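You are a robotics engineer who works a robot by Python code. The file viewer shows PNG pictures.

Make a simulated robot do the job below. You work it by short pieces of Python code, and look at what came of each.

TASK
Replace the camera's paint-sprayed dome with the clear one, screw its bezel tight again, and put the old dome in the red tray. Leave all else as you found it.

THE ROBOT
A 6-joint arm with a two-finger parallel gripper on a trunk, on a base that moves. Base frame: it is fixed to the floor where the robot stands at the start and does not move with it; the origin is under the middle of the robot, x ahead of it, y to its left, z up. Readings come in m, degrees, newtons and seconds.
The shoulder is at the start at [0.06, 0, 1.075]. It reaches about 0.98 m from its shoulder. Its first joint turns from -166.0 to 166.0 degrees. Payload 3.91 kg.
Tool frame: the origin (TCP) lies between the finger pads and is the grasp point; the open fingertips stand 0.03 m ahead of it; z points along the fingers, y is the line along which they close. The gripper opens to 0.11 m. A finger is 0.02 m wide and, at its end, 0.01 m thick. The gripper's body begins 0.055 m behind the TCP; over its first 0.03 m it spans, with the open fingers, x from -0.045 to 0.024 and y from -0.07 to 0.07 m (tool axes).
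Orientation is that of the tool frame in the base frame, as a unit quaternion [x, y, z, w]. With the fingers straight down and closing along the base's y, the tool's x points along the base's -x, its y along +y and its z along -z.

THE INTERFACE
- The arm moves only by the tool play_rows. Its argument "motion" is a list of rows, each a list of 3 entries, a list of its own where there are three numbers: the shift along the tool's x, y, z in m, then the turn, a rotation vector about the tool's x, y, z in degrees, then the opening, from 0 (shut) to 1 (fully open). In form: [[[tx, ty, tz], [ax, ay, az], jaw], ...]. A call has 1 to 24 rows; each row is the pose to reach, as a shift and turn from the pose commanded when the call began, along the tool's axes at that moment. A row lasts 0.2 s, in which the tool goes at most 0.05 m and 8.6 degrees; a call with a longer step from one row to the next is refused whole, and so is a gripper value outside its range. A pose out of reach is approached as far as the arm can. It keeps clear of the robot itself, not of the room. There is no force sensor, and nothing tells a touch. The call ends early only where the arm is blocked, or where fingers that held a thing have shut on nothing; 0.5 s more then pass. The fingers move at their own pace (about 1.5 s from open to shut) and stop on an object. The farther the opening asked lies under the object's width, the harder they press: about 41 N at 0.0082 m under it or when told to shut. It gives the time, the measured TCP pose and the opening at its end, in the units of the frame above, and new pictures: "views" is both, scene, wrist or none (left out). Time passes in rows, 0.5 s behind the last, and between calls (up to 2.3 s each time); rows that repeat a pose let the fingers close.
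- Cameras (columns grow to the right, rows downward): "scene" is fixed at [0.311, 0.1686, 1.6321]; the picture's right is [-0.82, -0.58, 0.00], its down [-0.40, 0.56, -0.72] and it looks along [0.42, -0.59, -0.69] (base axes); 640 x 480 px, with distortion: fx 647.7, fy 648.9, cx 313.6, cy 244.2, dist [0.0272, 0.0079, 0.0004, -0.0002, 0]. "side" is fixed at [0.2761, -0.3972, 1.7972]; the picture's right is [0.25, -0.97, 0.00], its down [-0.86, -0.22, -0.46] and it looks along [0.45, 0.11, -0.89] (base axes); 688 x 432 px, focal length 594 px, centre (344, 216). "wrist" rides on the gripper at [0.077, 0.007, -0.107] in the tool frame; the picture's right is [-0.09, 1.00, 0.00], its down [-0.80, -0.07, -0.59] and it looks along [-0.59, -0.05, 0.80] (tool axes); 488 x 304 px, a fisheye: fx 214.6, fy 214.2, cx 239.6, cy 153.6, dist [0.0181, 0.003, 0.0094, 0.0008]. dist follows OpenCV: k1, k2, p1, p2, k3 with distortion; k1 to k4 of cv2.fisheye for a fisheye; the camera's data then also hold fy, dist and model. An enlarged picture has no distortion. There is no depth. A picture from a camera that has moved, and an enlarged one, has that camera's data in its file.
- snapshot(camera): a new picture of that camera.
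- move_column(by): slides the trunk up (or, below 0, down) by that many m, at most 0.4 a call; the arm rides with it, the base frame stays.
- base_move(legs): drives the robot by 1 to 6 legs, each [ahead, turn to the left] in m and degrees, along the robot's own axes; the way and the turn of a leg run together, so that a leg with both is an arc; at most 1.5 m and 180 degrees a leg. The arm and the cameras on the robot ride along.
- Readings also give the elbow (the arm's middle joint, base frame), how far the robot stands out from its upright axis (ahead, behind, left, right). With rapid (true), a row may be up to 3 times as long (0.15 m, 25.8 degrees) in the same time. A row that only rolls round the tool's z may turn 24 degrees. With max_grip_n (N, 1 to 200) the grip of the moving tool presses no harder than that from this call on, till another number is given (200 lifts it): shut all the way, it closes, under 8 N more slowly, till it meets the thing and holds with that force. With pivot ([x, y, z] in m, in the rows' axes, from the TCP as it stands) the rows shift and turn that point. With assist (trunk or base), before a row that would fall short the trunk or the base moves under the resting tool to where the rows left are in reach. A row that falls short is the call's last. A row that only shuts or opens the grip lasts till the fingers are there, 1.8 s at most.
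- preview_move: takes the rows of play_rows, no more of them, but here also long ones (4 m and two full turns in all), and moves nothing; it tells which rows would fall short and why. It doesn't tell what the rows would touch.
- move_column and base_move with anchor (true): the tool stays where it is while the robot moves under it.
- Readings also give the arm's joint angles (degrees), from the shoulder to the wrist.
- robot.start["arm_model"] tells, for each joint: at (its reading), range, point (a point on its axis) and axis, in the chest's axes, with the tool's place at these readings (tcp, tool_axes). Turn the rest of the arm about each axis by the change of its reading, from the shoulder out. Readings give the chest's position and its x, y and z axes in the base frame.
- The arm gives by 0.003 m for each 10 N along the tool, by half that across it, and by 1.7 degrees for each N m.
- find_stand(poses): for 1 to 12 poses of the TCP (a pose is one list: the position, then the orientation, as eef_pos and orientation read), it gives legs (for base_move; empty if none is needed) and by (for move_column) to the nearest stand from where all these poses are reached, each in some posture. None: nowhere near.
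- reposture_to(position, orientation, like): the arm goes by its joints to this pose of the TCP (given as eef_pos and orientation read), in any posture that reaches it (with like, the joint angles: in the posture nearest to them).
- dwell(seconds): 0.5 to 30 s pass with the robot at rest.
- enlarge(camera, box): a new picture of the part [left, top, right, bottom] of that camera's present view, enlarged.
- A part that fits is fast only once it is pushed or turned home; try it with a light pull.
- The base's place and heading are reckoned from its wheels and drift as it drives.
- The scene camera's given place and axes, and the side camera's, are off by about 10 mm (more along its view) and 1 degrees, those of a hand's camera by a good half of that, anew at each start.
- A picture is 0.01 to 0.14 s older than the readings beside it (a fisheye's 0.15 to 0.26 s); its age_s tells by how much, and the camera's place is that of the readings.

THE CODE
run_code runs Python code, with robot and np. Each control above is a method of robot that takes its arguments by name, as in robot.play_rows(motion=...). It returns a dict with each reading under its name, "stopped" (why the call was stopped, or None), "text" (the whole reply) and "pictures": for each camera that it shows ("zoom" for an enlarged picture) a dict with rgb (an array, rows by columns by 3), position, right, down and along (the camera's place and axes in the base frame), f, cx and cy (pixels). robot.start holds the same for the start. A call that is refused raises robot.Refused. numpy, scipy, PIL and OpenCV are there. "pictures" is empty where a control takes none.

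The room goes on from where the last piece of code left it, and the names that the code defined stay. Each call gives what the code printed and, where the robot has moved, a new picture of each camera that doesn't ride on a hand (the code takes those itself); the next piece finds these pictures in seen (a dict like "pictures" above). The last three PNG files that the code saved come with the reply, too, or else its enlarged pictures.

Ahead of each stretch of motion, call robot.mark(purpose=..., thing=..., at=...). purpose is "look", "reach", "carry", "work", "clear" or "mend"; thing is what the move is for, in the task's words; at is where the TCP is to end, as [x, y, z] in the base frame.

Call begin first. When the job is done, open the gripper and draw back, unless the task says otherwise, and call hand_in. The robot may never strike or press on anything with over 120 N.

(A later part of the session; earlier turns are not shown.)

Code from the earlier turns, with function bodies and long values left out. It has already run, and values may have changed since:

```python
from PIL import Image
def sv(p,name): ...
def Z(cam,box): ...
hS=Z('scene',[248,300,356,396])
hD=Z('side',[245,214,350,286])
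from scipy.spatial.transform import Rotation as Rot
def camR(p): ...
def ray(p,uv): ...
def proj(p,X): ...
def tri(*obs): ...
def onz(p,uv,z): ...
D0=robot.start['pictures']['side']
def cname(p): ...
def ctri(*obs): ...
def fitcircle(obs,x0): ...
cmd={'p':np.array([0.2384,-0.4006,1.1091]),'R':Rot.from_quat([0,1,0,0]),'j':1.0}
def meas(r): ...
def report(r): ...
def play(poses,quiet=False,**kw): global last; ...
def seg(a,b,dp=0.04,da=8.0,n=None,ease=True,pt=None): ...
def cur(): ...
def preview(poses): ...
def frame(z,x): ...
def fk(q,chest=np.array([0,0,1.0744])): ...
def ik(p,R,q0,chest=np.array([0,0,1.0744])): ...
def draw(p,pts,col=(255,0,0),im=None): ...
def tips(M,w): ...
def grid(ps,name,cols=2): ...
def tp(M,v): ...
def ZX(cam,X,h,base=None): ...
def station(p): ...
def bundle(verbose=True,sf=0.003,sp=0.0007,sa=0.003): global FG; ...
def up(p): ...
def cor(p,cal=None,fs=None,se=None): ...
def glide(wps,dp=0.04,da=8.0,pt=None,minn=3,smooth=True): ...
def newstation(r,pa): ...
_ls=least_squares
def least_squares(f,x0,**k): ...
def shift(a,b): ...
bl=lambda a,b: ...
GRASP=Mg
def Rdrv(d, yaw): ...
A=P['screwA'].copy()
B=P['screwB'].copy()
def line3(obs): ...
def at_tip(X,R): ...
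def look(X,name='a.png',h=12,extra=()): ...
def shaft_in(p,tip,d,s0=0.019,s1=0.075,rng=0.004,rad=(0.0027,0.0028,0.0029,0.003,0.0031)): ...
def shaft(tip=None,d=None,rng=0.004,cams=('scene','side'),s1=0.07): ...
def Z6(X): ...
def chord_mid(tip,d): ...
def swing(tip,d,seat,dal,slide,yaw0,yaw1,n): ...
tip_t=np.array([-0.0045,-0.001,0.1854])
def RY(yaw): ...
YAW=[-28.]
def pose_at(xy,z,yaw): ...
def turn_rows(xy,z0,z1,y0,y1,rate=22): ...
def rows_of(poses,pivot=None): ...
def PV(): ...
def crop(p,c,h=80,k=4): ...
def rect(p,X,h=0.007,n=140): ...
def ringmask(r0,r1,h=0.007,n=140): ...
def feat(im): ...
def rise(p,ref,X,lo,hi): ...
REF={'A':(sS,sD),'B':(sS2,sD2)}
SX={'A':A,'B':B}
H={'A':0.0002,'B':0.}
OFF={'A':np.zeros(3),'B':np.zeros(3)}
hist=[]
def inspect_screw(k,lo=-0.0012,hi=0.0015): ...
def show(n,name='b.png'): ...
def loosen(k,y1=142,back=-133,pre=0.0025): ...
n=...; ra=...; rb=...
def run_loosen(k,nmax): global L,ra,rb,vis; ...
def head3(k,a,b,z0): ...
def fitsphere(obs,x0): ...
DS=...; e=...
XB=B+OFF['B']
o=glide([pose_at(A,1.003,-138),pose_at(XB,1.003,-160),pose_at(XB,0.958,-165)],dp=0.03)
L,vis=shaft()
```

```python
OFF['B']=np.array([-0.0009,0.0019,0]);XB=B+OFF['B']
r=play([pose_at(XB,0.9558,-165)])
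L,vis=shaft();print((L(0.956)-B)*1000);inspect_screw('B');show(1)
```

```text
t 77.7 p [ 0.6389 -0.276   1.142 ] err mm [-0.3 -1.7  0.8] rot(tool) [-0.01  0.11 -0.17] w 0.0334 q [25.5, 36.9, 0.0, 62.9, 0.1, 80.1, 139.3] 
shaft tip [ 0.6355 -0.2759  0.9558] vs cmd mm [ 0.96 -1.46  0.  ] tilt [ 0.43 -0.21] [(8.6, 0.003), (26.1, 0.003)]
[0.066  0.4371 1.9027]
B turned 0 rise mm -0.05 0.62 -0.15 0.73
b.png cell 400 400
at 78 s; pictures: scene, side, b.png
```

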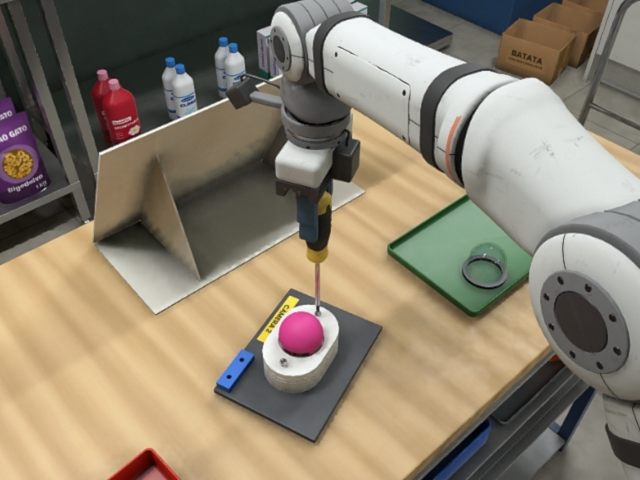

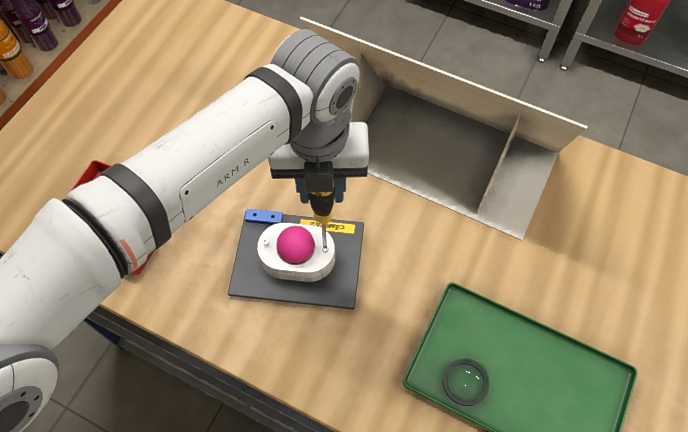

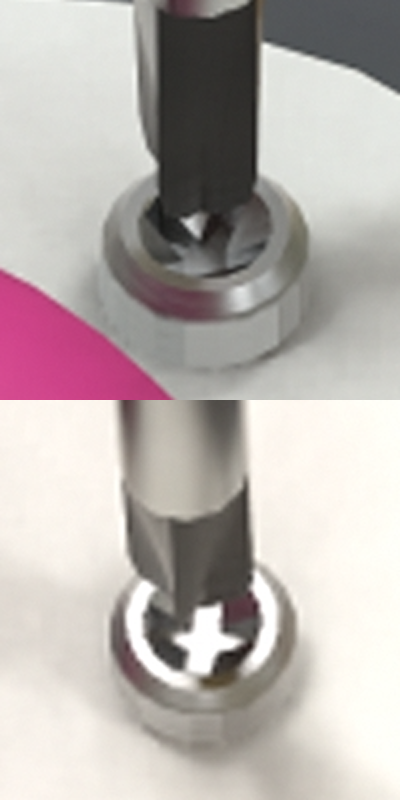

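```python
OFF['B']=np.array([-0.0009,0.0013,0])
loosen('B',y1=135,back=-140,pre=0.004);ra,rb=inspect_screw('B');L,vis=shaft();print((L(0.958)-B)*1000);show(1)
```

```text
t 81.4 p [ 0.637  -0.2798  1.1383] err mm [-0.  -0.8  6.2] rot(tool) [ 0.22  0.53 -0.08] w 0.0334 q [25.9, 36.6, 0.0, 64.1, 0.0, 78.8, -161.0] 
t 84.8 p [ 0.6389 -0.2745  1.1436] err mm [ 0.2 -1.6  0. ] rot(tool) [ 0.03  0.25 -0.13] w 0.0334 q [25.4, 36.6, 0.0, 63.0, 0.2, 80.3, 114.4] 
B turned 295 rise mm 0.6 0.72 0.55 0.79
shaft tip [ 0.6359 -0.2758  0.9582] vs cmd mm [ 1.29 -0.78  0.  ] tilt [0.33 0.11] [(8.2, 0.003), (27.0, 0.003)]
[0.3912 0.5222 3.9027]
b.png cell 400 400
at 85 s; pictures: scene, side, b.png
```

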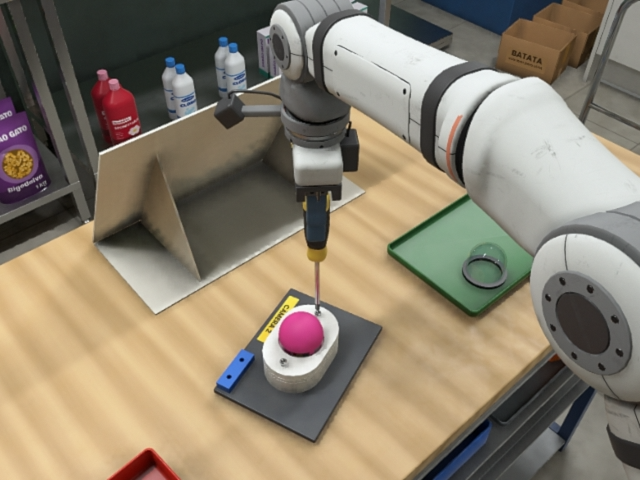

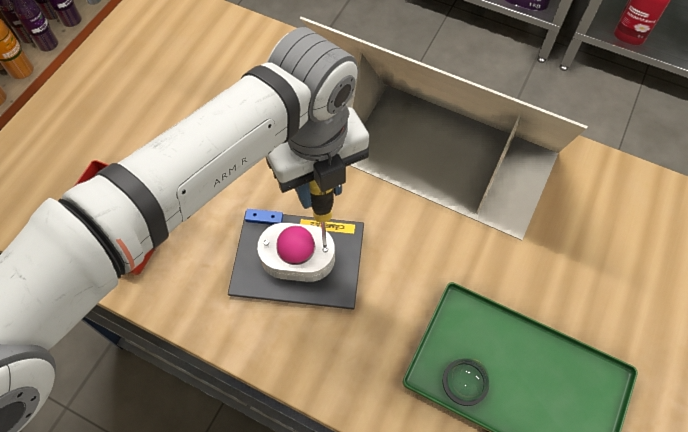

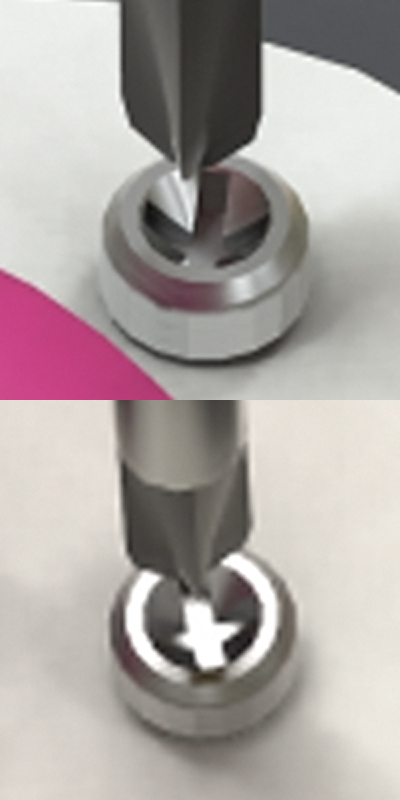

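```python
H['B']=0.0006;SEAT=0.9513;OFF['B']=np.array([-0.0012,0.0009,0])
def run_loosen(k,nmax,**kw):
    global L,vis,ra,rb
    n=0
    for i in range(nmax):
        h0=H[k];loosen(k,**kw);n+=1;ra,rb=inspect_screw(k);L,vis=shaft()
        if ra[1]<0.5 or abs(ra[0]-rb[0])>0.0003 or abs(ra[0]-h0-0.0006)>0.00012: print('changed');break
        H[k]=ra[0];e=(L(0.958)-SX[k])*[1,1,0]
        if np.linalg.norm(e)>0.0015: print('off centre',e);break
        OFF[k]-=0.4*e
    show(min(n,3))
run_loosen('B',5,y1=135,back=-140)
```

```text
t 88.4 p [ 0.6365 -0.2804  1.1363] err mm [-0.2 -1.   1.5] rot(tool) [ 0.11 -0.04 -0.59] w 0.0334 q [25.9, 37.2, 0.0, 63.0, 0.1, 79.8, -161.4] 
t 91.8 p [ 0.6383 -0.2735  1.1448] err mm [-0.1 -0.2  0. ] rot(tool) [0.11 0.04 0.01] w 0.0334 q [25.4, 36.6, 0.0, 62.8, 0.2, 80.6, 114.6] 
B turned 565 rise mm 1.15 0.72 1.15 0.78
shaft tip [ 0.6349 -0.2757  0.9594] vs cmd mm [ 0.67 -0.21  0.  ] tilt [0.63 0.09] [(8.4, 0.0031), (27.4, 0.003)]
t 95.2 p [ 0.6368 -0.2786  1.1372] err mm [-0.2  1.   1.8] rot(tool) [-0.08  0.41 -0.08] w 0.0334 q [25.8, 36.7, 0.0, 63.7, -0.2, 79.2, -160.9] 
t 98.7 p [ 0.6396 -0.2742  1.1462] err mm [ 1.  -0.6  0.9] rot(tool) [ 0.22  0.08 -0.13] w 0.033 q [25.4, 36.7, 0.0, 62.4, 0.1, 80.9, 114.5] 
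B turned 835 rise mm 1.8 0.86 1.7 0.81
shaft tip [ 0.6356 -0.2765  0.96  ] vs cmd mm [ 1.11 -0.73  0.  ] tilt [0.56 0.19] [(8.3, 0.0031), (26.6, 0.003)]
t 102.2 p [ 0.6384 -0.2811  1.1381] err mm [ 1.5 -1.5  2.1] rot(tool) [-0.09 -0.21 -0.23] w 0.033 q [25.9, 37.2, 0.0, 62.7, 0.0, 80.3, -161.2] 
t 105.5 p [ 0.6397 -0.2758  1.1468] err mm [ 1.2 -2.2  0.8] rot(tool) [ 0.25 -0.03  0.01] w 0.033 q [25.4, 37.1, 0.0, 61.7, 0.1, 81.5, 114.6] 
B turned 1105 rise mm 2.45 0.93 2.35 0.84
shaft tip [ 0.6364 -0.2768  0.9606] vs cmd mm [ 2.   -1.09  0.  ] tilt [0.63 0.09] [(8.4, 0.0031), (25.5, 0.003)]
t 109.0 p [ 0.6366 -0.278   1.1385] err mm [0.1 1.4 1.9] rot(tool) [-0.19  0.45 -0.33] w 0.033 q [25.7, 36.7, 0.0, 63.6, -0.2, 79.4, -161.0] 
t 112.3 p [ 0.6404 -0.2742  1.1456] err mm [ 2.3 -0.8 -1. ] rot(tool) [ 0.25 -0.03  0.12] w 0.033 q [25.3, 36.9, 0.0, 62.0, 0.0, 81.3, 114.8] 
B turned 1375 rise mm 3.0 0.76 2.9 0.8
shaft tip [ 0.6355 -0.2759  0.9612] vs cmd mm [ 1.43 -0.33  0.  ] tilt [0.63 0.09] [(8.5, 0.0031), (27.0, 0.003)]
t 115.7 p [ 0.6367 -0.2792  1.139 ] err mm [0.2 0.4 1.8] rot(tool) [ 0.39  0.34 -0.33] w 0.033 q [26.0, 36.6, 0.0, 63.7, 0.2, 79.3, -161.4] 
t 119.2 p [ 0.639  -0.2739  1.1477] err mm [ 0.8 -0.3  0.5] rot(tool) [-0.22 -0.08  0.01] w 0.033 q [25.3, 36.5, 0.0, 62.6, -0.2, 80.7, 114.8] 
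B turned 1645 rise mm 3.6 0.85 3.45 0.77
shaft tip [ 0.6355 -0.2771  0.9618] vs cmd mm [ 1.48 -1.4   0.  ] tilt [0.35 0.48] [(8.4, 0.0031), (26.6, 0.003)]
b.png cell 400 400
at 119 s; pictures: scene, side, b.png
```

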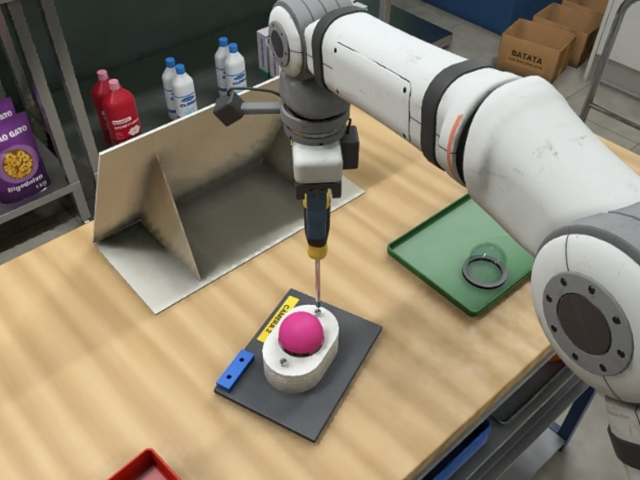

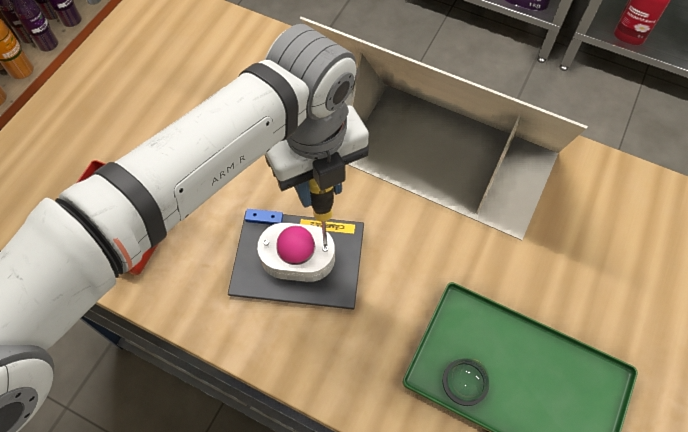

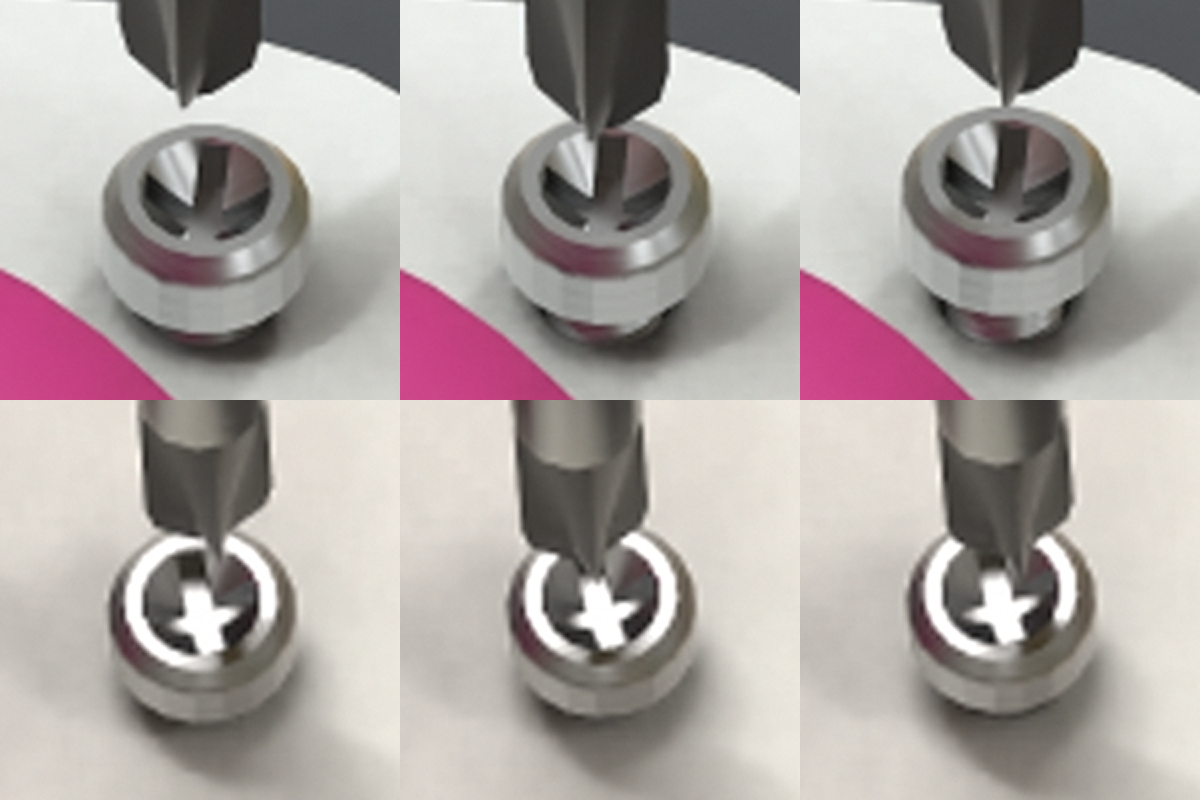

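```python
loosen('B',y1=138,back=None)
XB=B+OFF['B']
r=play([pose_at(XB,0.959,137),pose_at(XB,0.966,135)],pivot=PV())
inspect_screw('B');print(head3('B',*hist[-1][2:],0.004),head3('B',*hist[-2][2:],0.0036));inspect_screw('A');print(head3('A',*hist[-1][2:],0.004));show(3)
L,vis=shaft()
```

```text
t 122.7 p [ 0.6367 -0.28    1.1386] err mm [-0.  -0.8  0.8] rot(tool) [ 0.19  0.17 -0.31] w 0.033 q [25.9, 36.7, 0.0, 63.4, 0.1, 79.7, -164.2] 
t 123.4 p [ 0.6373 -0.2827  1.1508] err mm [ 0.8 -3.4 -0.6] rot(tool) [ 0.11 -0.04 -0.08] w 0.033 q [26.0, 36.7, 0.0, 61.5, 0.1, 81.6, -161.2] 
B turned 1918 rise mm 3.55 0.91 3.6 0.48
(array([-0.212 ,  0.3159,  3.9809]), np.float64(0.9118995666503906)) (array([-0.0167, -0.0171,  3.5879]), np.float64(0.8112336993217468))
A turned 2010 rise mm 4.3 0.45 3.15 0.93
(array([-0.2622, -0.3046,  4.005 ]), np.float64(0.9270884990692139))
b.png cell 400 400
shaft tip [ 0.6348 -0.2772  0.966 ] vs cmd mm [ 0.78 -1.79  0.  ] tilt [ 0.14 -0.78] [(8.7, 0.003), (22.5, 0.003)]
at 123 s; pictures: scene, side, b.png
```

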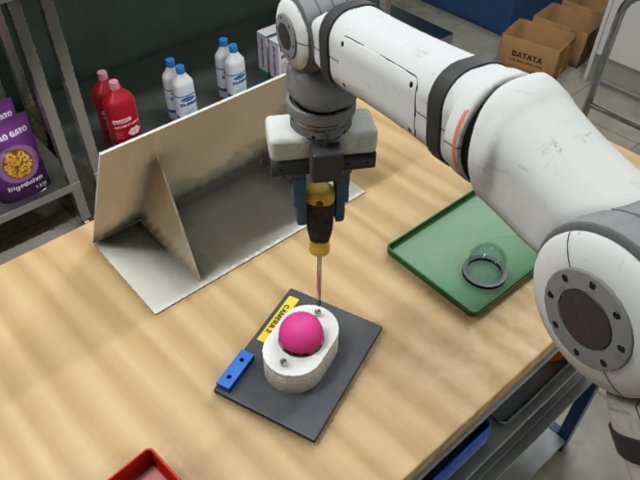

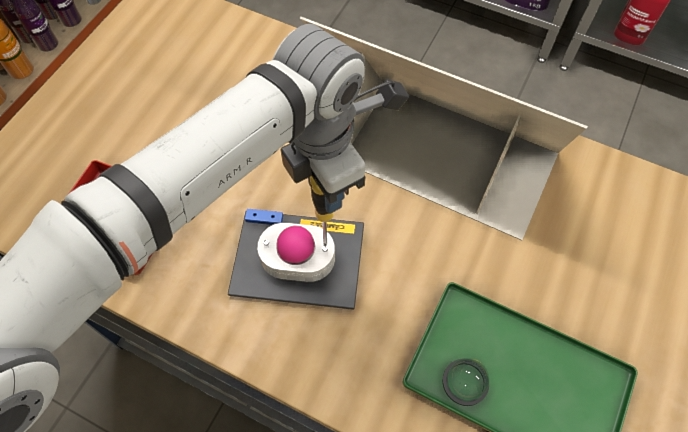

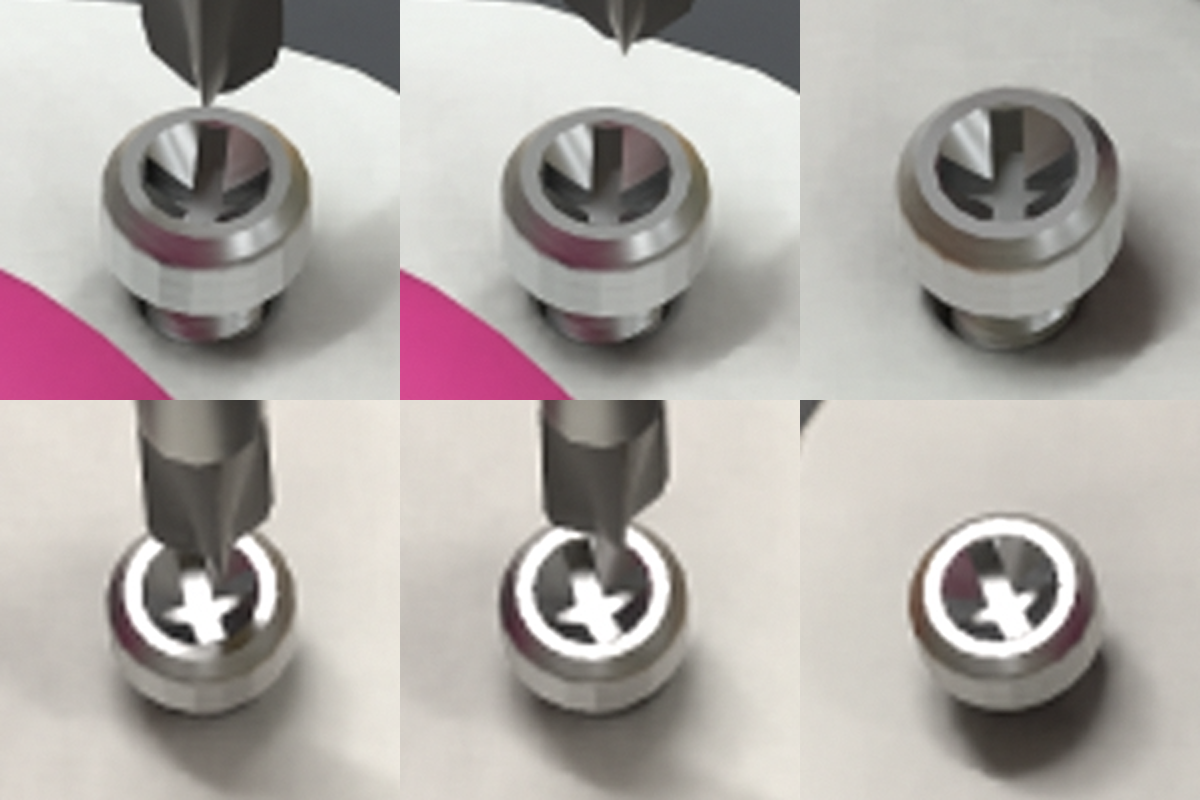

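```python
Rg=GRASP[1]
TIPF=np.array([0.5570,-0.7255,0.906])
e_=at_tip(TIPF+[0,0,0.012],Rg)
s_=pose_at(B+[0,-0.012,0],0.992,133)
m_=seg(s_,at_tip(TIPF+[0,0,0.06],Rg),n=10,pt=tip_t)
o=glide([s_,m_[8],e_],dp=0.04,pt=tip_t)
q=np.array(last['joint angles'])
for p_ in o:
    q,c=ik(p_[0],p_[1],q);print(np.round(q),p_[0],tp(p_,tip_t),round(c,3))
pv=preview(o)
if 'every row' in pv['text']:
    robot.mark(purpose='carry',thing='screwdriver',at=[float(x) for x in o[-1][0]])
    r=play(o,views='wrist');w6,M6,W6=newstation(r,o)
    grid([Z('side',[430,280,640,420]),ZX('wrist',tp(cur(),[0,0,0.04]),75,w6)],'a.png')
```

```text
[  26.   37.   -0.   58.   -0.   84. -160.] [ 0.6369 -0.2877  1.1664] [ 0.6346 -0.2842  0.981 ] 0.0
[  28.   36.    0.   59.   -3.   82. -157.] [ 0.6265 -0.3189  1.1748] [ 0.6286 -0.3275  0.9895] 0.0
[  31.   35.   -0.   63.   -7.   76. -153.] [ 0.6124 -0.3545  1.1699] [ 0.6191 -0.3804  0.9864] 0.0
[  33.   34.    0.   65.  -11.   70. -148.] [ 0.6    -0.3901  1.1633] [ 0.6096 -0.4336  0.9832] 0.0
[  34.   34.    0.   67.  -16.   64. -142.] [ 0.5894 -0.426   1.155 ] [ 0.6    -0.4867  0.9801] 0.0
[  36.   35.   -0.   68.  -22.   60. -135.] [ 0.5805 -0.4622  1.1451] [ 0.5905 -0.5397  0.9769] 0.0
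[  38.   37.   -0.   68.  -28.   56. -128.] [ 0.5736 -0.4986  1.1341] [ 0.5812 -0.5916  0.9739] 0.0
[  39.   40.    0.   67.  -35.   53. -119.] [ 0.5683 -0.5349  1.1222] [ 0.5721 -0.6421  0.9709] 0.0
[  40.   44.    0.   65.  -41.   50. -111.] [ 0.5649 -0.5673  1.1022] [ 0.5642 -0.6857  0.9596] 0.0
[  41.   47.   -0.   64.  -46.   48. -104.] [ 0.5635 -0.586   1.0731] [ 0.5598 -0.7103  0.9356] 0.0
[  42.   49.   -0.   64.  -49.   47. -101.] [ 0.5629 -0.5954  1.0563] [ 0.5575 -0.7226  0.9214] 0.0
[  42.   49.    0.   64.  -49.   47. -100.] [ 0.5628 -0.5977  1.0523] [ 0.557  -0.7255  0.918 ] 0.0
every row is in reach
t 126.4 p [ 0.5647 -0.5991  1.0524] err mm [ 1.9 -1.4  0.1] rot(tool) [ 0.09  0.11 -0.12] w 0.033 q [41.6, 49.5, 0.0, 63.2, -49.2, 47.1, -100.4] 
a.png cell 700 500
at 126 s; pictures: scene, side, a.png
```

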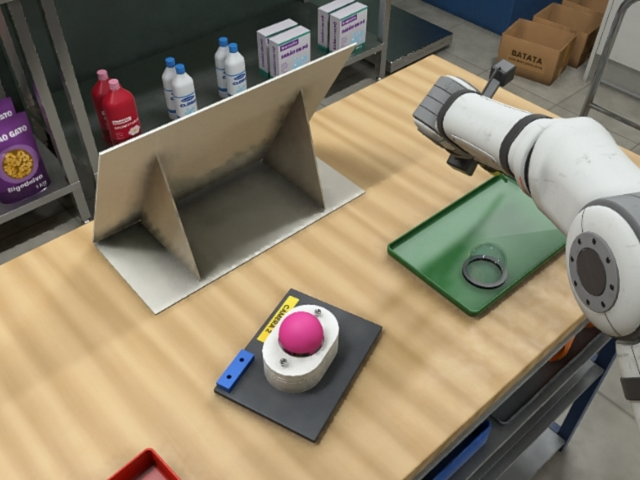

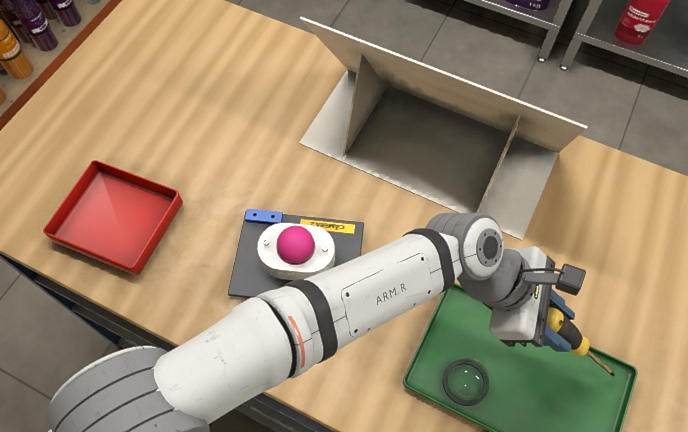

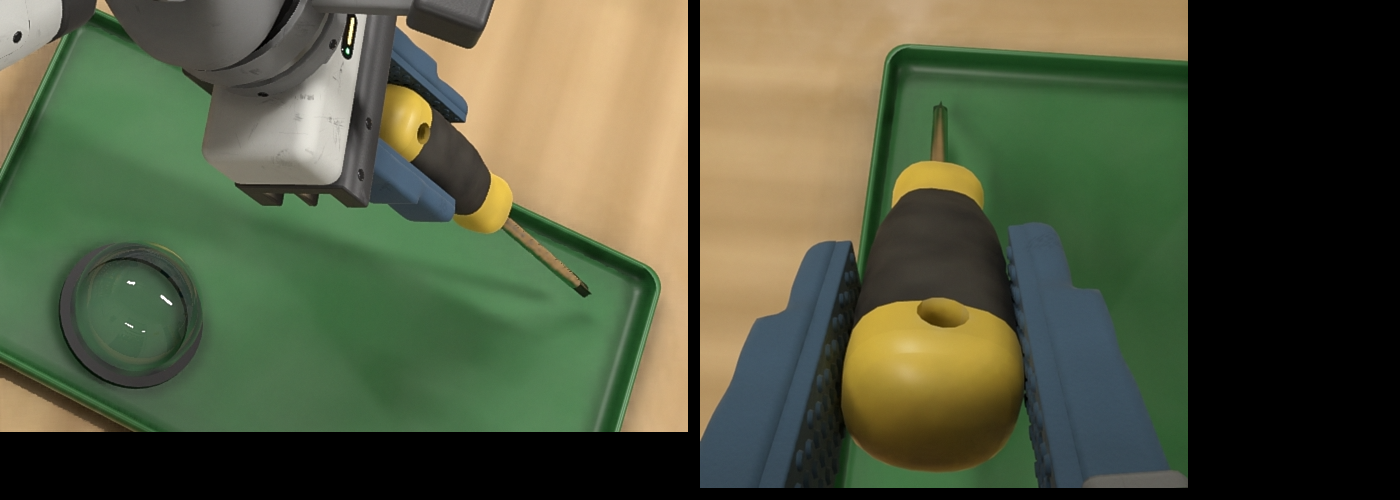

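```python
def laydown(tip,d,zend):
    out=[];
    while True:
        p=TIPF-Rg.apply(tip);out.append((p,tip,d))
        if p[2]<=zend: break
        m=chord_mid(tip,d);Ry=Rot.from_euler('y',0.1,degrees=True);tip=m+Ry.apply(tip-m);d=Ry.apply(d)
    return out
dd=tip_t-np.array([-0.0025,0,0.01]);dd/=np.linalg.norm(dd)
ld=laydown(tip_t,dd,0.938);p_,t_,d_=ld[-1]
print(p_,t_,d_,'handle z',(p_+Rg.apply(t_-0.17*d_))[2],chord_mid(t_,d_))
TIP_COAX=tip_t.copy()
wps=[(ld[i][0],Rg,0) for i in np.linspace(0,len(ld)-1,8).astype(int)]
o=[(cmd['p']+[0,0,-0.002],Rg,0),(cmd['p']+[0,0,-0.006],Rg,0)]
sv_=dict(cmd);cmd['p']=o[-1][0];o+=glide(wps,dp=0.018);cmd.update(sv_)
robot.mark(purpose='carry',thing='screwdriver',at=[float(x) for x in o[-1][0]])
r=play(o,max_grip_n=4,views='wrist');w7,M7,W7=newstation(r,o)
k1=Z('side',[430,305,620,420]);k2=Z('wrist',[180,50,300,215]);k3=Z('side',[585,362,617,384]);k4=Z('scene',[380,215,520,320])
grid([k1,k2,k3,k4],'a.png')
```

```text
[ 0.5655 -0.5468  0.9379] [ 0.104 -0.001  0.149] [ 0.6149 -0.0057  0.7886] handle z 0.9268743683006074 [-0.     -0.      0.0157]
t 128.8 p [ 0.5667 -0.5503  0.9607] err mm [ 1.2 -3.5 22.8] rot(tool) [-0.31  0.37 -0.19] w 0.0172 q [38.2, 51.4, 0.0, 75.2, -61.2, 41.8, -81.6] STOP stopped in row 9: the held thing left the tool; the commanded pose is now the measured one
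t: 128.8
eef_pos: [0.5667, -0.5503, 0.9607]
orientation: [-0.635, 0.669, -0.263, -0.282]
width: 0.0172
joint angles: [38.2, 51.4, 0.0, 75.2, -61.2, 41.8, -81.6]
elbow: [0.3217, -0.2079, 1.2966]
joints allow a turn about the tool's z of: [250.0, -90.0]
trunk travel left (down, up): [-0.5, 0.11]
robot x, y, heading: [-0.0011, 0.001, 0.2]
stands out: [0.628, 0.26, 0.263, 0.58]
chest position: [-0.0, 0.0004, 1.0751]
chest axes: [[1.0, 0.0, -0.0001], [0.0, 1.0, -0.0003], [0.0001, 0.0003, 1.0]]
stopped in row 9: the held thing left the tool; the commanded pose is now the measured one
Traceback (most recent call last):
  File "code47", line 16, in <module>
    r=play(o,max_grip_n=4,views='wrist');w7,M7,W7=newstation(r,o)
  File "code7", line 26, in play
    if r['stopped']: print(r['text']); raise RuntimeError('stopped')
                                       ^^^^^^^^^^^^^^^^^^^^^^^^^^^^^
RuntimeError: stopped
at 130 s; pictures: scene, side
```

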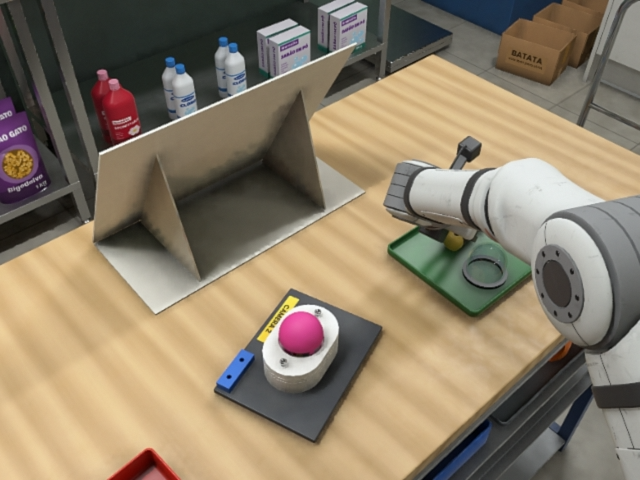

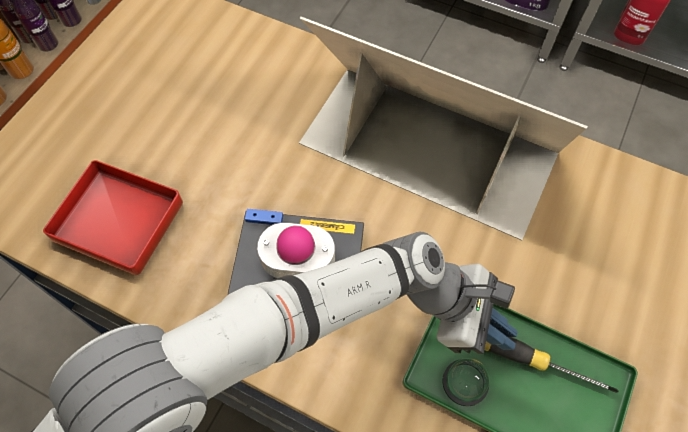

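```python
cmd['p'],cmd['R']=meas(last)
k1=Z('side',[430,305,640,425]);k2=Z('wrist',[150,20,340,215]);k3=Z('side',[598,378,630,400]);k4=Z('scene',[380,215,520,320])
grid([k1,k2,k3,k4],'a.png')
sn=robot.snapshot(camera='wrist');print(sn['text'])
Image.fromarray(sn['pictures']['wrist']['rgb']).resize((976,608),Image.LANCZOS).save('c.png')
for i,p_ in enumerate(o): print(i+1,p_[0])
```

```text
a.png cell 700 500
taken
1 [ 0.5628 -0.5977  1.0503]
2 [ 0.5628 -0.5977  1.0463]
3 [ 0.5629 -0.5953  1.039 ]
4 [ 0.5635 -0.5854  1.0265]
5 [ 0.564  -0.5748  1.0122]
6 [ 0.5645 -0.5658  0.997 ]
7 [ 0.5649 -0.5583  0.981 ]
8 [ 0.5652 -0.5525  0.9642]
9 [ 0.5654 -0.5487  0.9487]
10 [ 0.5655 -0.5472  0.94  ]
11 [ 0.5655 -0.5468  0.9379]
at 130 s; pictures: a.png, c.png
```

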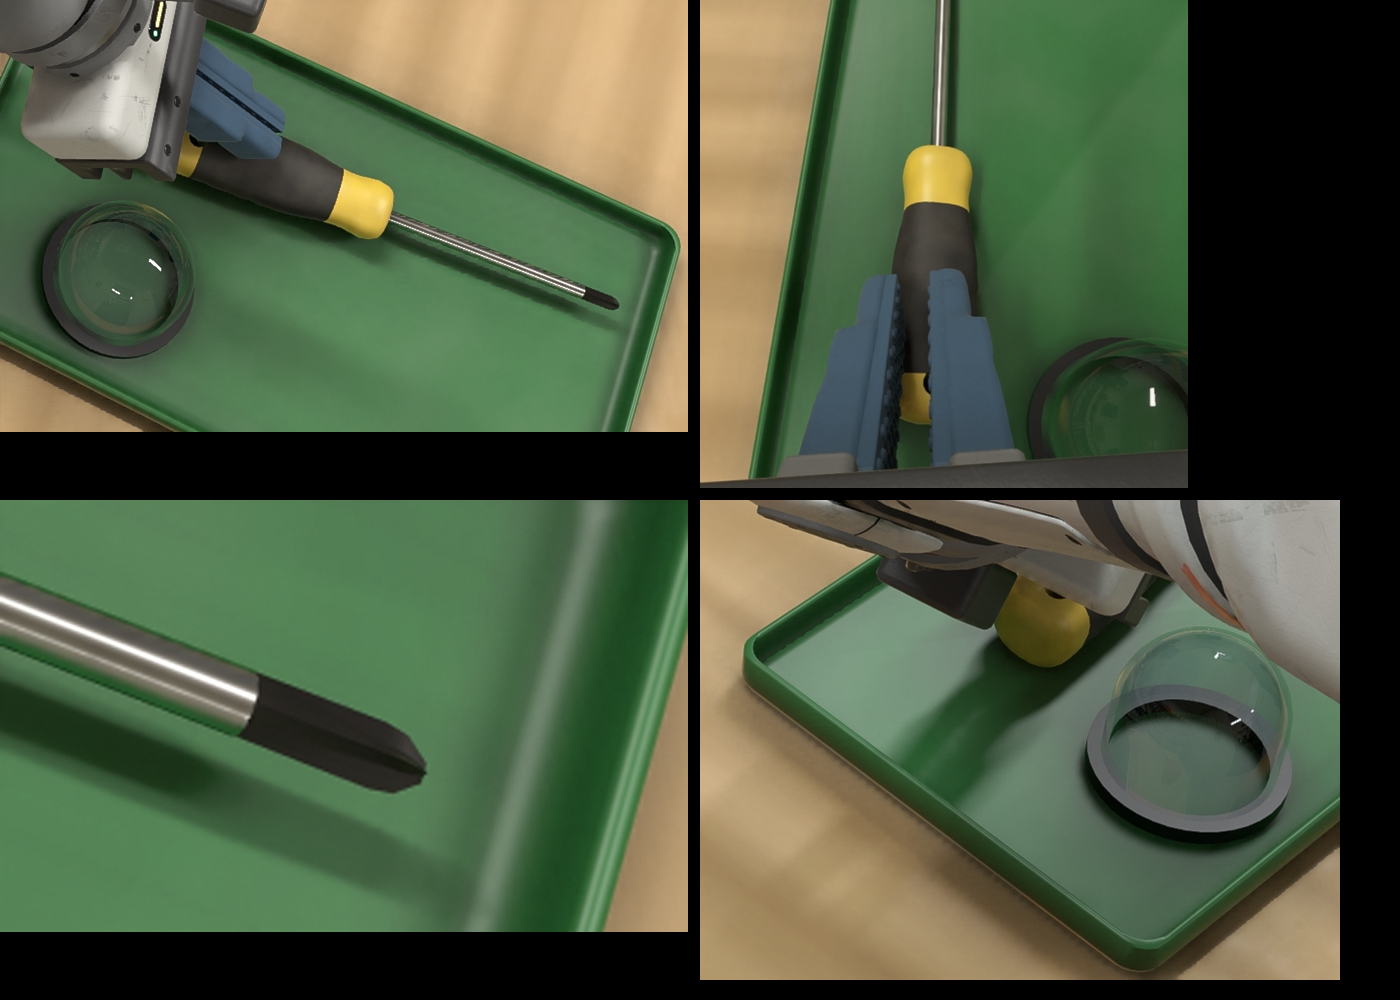

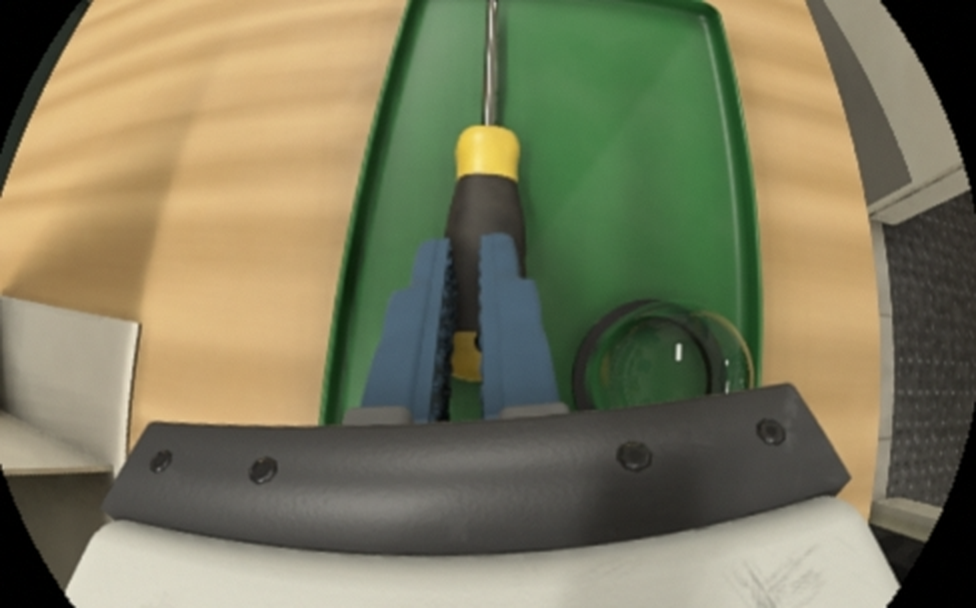

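```python
CEN=(A+B)/2; uL=(A-B)/np.linalg.norm(A-B); uS=np.array([uL[1],-uL[0],0]); HY=np.degrees(np.arctan2(uS[1],uS[0]));print(CEN,uS,HY)
def loc(X): return np.array([(X-CEN)@uS,(X-CEN)@uL,X[2]])
print(fitcircle([(hS,[(200,200),(230,258),(320,288),(400,259),(431,195)]),(hD,[(219,215),(260,284),(330,306),(415,275),(452,200)])],[0.63,-0.23,0.95,0.03]))
for uv in [(104,205),(155,88),(250,53),(440,72),(530,122),(567,222),(515,320),(415,349),(225,329),(125,268)]: print(loc(onz(cor(hD),uv,0.9497)))
for uv in [(121,258),(150,335),(270,380),(378,345),(494,196),(505,137),(355,22),(243,62)]: print(loc(onz(cor(hS),uv,0.9497)))
def on_vert(p,uv,X):
    o_,d=ray(cor(p),uv);t=((X-o_)[:2]@d[:2])/(d[:2]@d[:2]);return (o_+t*d)[2]
X=onz(cor(hS),(272,380),0.9497);print([on_vert(hS,uv,X) for uv in [(273,401),(274,416),(277,465)]])
print(onz(cor(D0),(0,254),0.901),onz(cor(D0),(377,432),0.901))
RT=np.array([onz(cor(D0),uv,0.924) for uv in [(95,160),(183,194),(137,272),(43,234)]]);print(RT,RT.mean(0))
sv(Z('side',[30,145,200,290]),'a.png')
```

```text
[ 0.6295 -0.2307  0.9541] [0.9915 0.1298 0.    ] 7.457650846379024
(array([ 0.6294, -0.2308,  0.9502,  0.0301]), np.float64(0.00024497773002171014))
[-0.0084  0.0591  0.9497]
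[0.0263 0.0518 0.9497]
[0.0393 0.0287 0.9497]
[ 0.0394 -0.0219  0.9497]
[ 0.0276 -0.0473  0.9497]
[ 0.0003 -0.0604  0.9497]
[-0.0283 -0.0505  0.9497]
[-0.039  -0.0264  0.9497]
[-0.039   0.0223  0.9497]
[-0.0253  0.0505  0.9497]
[0.0338 0.0416 0.9497]
[0.0149 0.0582 0.9497]
[-0.0183  0.0554  0.9497]
[-0.0369  0.0334  0.9497]
[-0.0413 -0.0217  0.9497]
[-0.035  -0.0404  0.9497]
[ 0.0191 -0.0562  0.9497]
[ 0.039  -0.0294  0.9497]
[np.float64(0.9404808183234451), np.float64(0.9337983324725634), np.float64(0.9114285587398765)]
[0.5218 0.2451 0.901 ] [ 0.4012 -0.4123  0.901 ]
[[ 0.7156  0.1576  0.924 ]
 [ 0.6887 -0.0146  0.924 ]
 [ 0.5393  0.0044  0.924 ]
 [ 0.5642  0.1785  0.924 ]] [0.627  0.0815 0.924 ]
at 130 s; pictures: a.png
```

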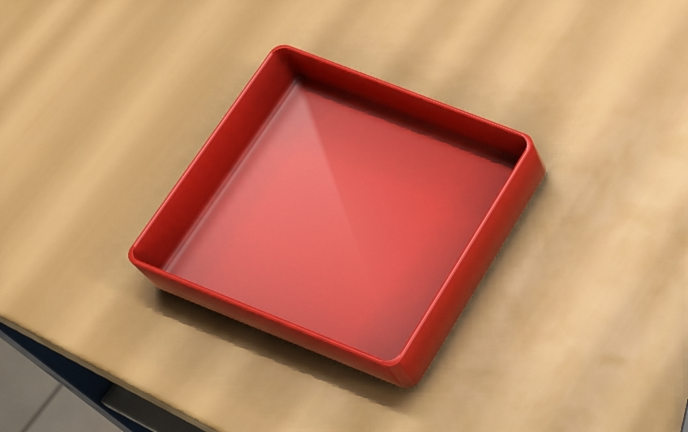

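```python
RB=RY(HY+90)
pb=np.array([CEN[0]-0.0005,CEN[1]+0.0005,0.9725])
o=glide([(cmd['p']+[0,0.005,0.05],Rg,0.0),(pb+[0,-0.02,0.07],RB,0.87),(pb+[0,0,0.045],RB,0.87),(pb,RB,0.87)],dp=0.035)
q=np.array(last['joint angles'])
for p_ in o:
    q,c=ik(p_[0],p_[1],q);print(np.round(q),p_[0],round(p_[2],2))
robot.mark(purpose='reach',thing='bezel',at=[float(x) for x in pb])
r=play(o,max_grip_n=25,views='wrist');w8,M8,W8=newstation(r,o)
k1=ZX('scene',CEN+[0,0,0.01],50);k2=ZX('side',CEN,40);k3=Z('wrist',[130,50,350,215])
grid([draw(k,tips(cur(),W8)) for k in (k1,k2,k3)],'a.png')
```

```text
[ 38.  50.   0.  75. -60.  43. -83.] [ 0.5667 -0.5488  0.9752] 0.0
[ 38.  47.  -0.  75. -56.  44. -87.] [ 0.5676 -0.5419  1.0031] 0.01
[ 36.  45.   0.  77. -49.  45. -93.] [ 0.5735 -0.5132  1.0142] 0.09
[ 35.  43.  -0.  78. -42.  47. -98.] [ 0.5801 -0.4816  1.0176] 0.19
[  33.   41.   -0.   79.  -35.   48. -103.] [ 0.5868 -0.45    1.021 ] 0.28
[  32.   40.   -0.   79.  -29.   51. -107.] [ 0.5935 -0.4185  1.0244] 0.37
[  30.   39.    0.   79.  -23.   53. -111.] [ 0.6001 -0.3869  1.0278] 0.47
[  29.   38.   -0.   79.  -17.   56. -114.] [ 0.6068 -0.3554  1.0312] 0.56
[  27.   38.   -0.   79.  -12.   58. -116.] [ 0.6134 -0.3238  1.0346] 0.65
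[  26.   37.   -0.   79.   -7.   61. -119.] [ 0.6201 -0.2922  1.038 ] 0.75
[  24.   37.    0.   79.   -2.   63. -120.] [ 0.6265 -0.2606  1.0395] 0.84
[  23.   37.    0.   81.    0.   61. -120.] [ 0.629  -0.2359  1.021 ] 0.87
[  22.   39.   -0.   83.    0.   58. -119.] [ 0.629  -0.2302  0.9926] 0.87
[  22.   40.    0.   84.    0.   56. -119.] [ 0.629  -0.2302  0.9764] 0.87
[  22.   40.   -0.   84.    0.   56. -119.] [ 0.629  -0.2302  0.9725] 0.87
t 133.2 p [ 0.6278 -0.2281  0.9708] err mm [-1.2  2.1 -1.7] rot(tool) [ 0.11 -0.4  -0.08] w 0.0955 q [22.1, 40.1, 0.0, 84.7, 0.4, 55.2, -119.9] 
a.png cell 700 500
at 133 s; pictures: scene, side, a.png
```

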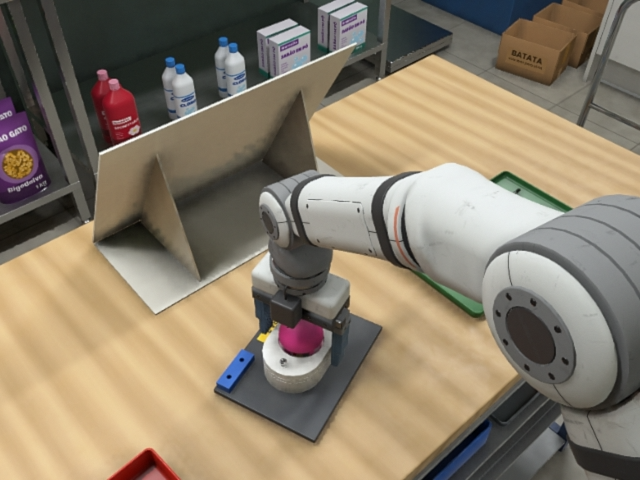

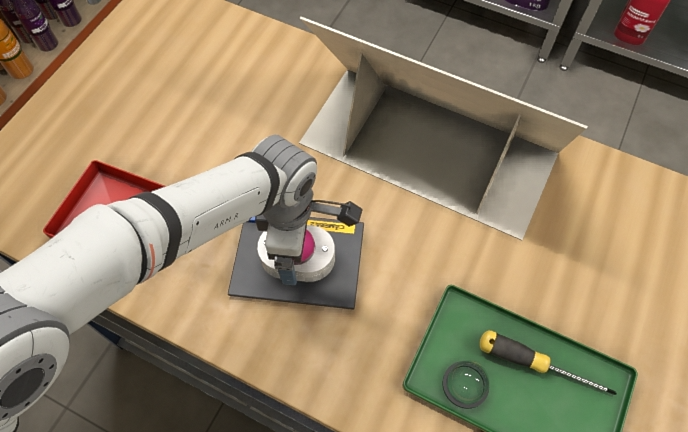

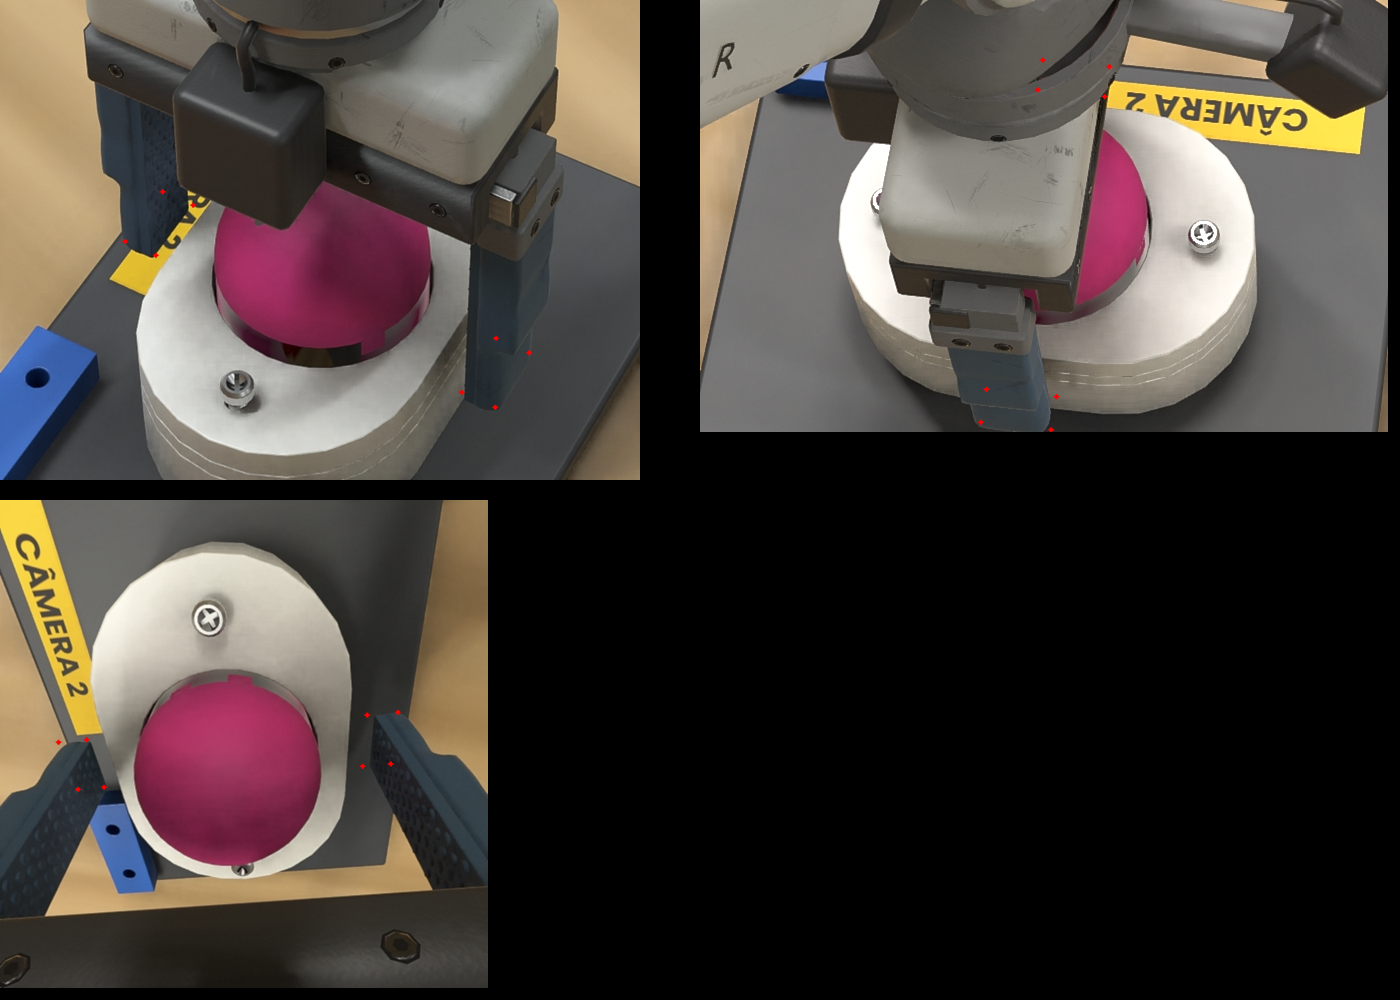

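```python
pb=cmd['p']+[0.0013,-0.0018,0.0014]
robot.mark(purpose='reach',thing='bezel',at=[float(x) for x in pb])
r=play([(pb,RB,0.82),(pb,RB,0)],views='wrist');w9,M9,W9=newstation(r,[cur(),cur()])
BZ0=dict(scene=ZX('scene',CEN+[0,0,0.01],50),side=ZX('side',CEN,40),wrist=Z('wrist',[130,50,350,215]));BZCMD=cur();BZM=M9
robot.mark(purpose='carry',thing='bezel',at=[float(x) for x in pb+[0,0,0.014]])
r=play(glide([(pb+[0,0,0.014],RB,0)],dp=0.008),views='wrist')
k1=ZX('scene',CEN+[0,0,0.0],50);k2=ZX('side',CEN,40);k3=Z('wrist',[130,50,350,215])
grid([k1,k2,BZ0['wrist'],k3],'a.png')
```

```text
t 134.3 p [ 0.6288 -0.2312  0.9726] err mm [-1.5  0.8 -1.3] rot(tool) [ 0.02 -0.32 -0.08] w 0.0792 q [22.2, 40.3, 0.0, 84.0, 0.4, 55.7, -120.0] 
t 135.4 p [ 0.6286 -0.2334  0.9876] err mm [-1.7 -1.4 -0.3] rot(tool) [ 0.11 -0.4  -0.08] w 0.0792 q [22.4, 39.3, 0.0, 83.3, 0.4, 57.4, -120.2] 
a.png cell 700 500
at 135 s; pictures: scene, side, a.png
```

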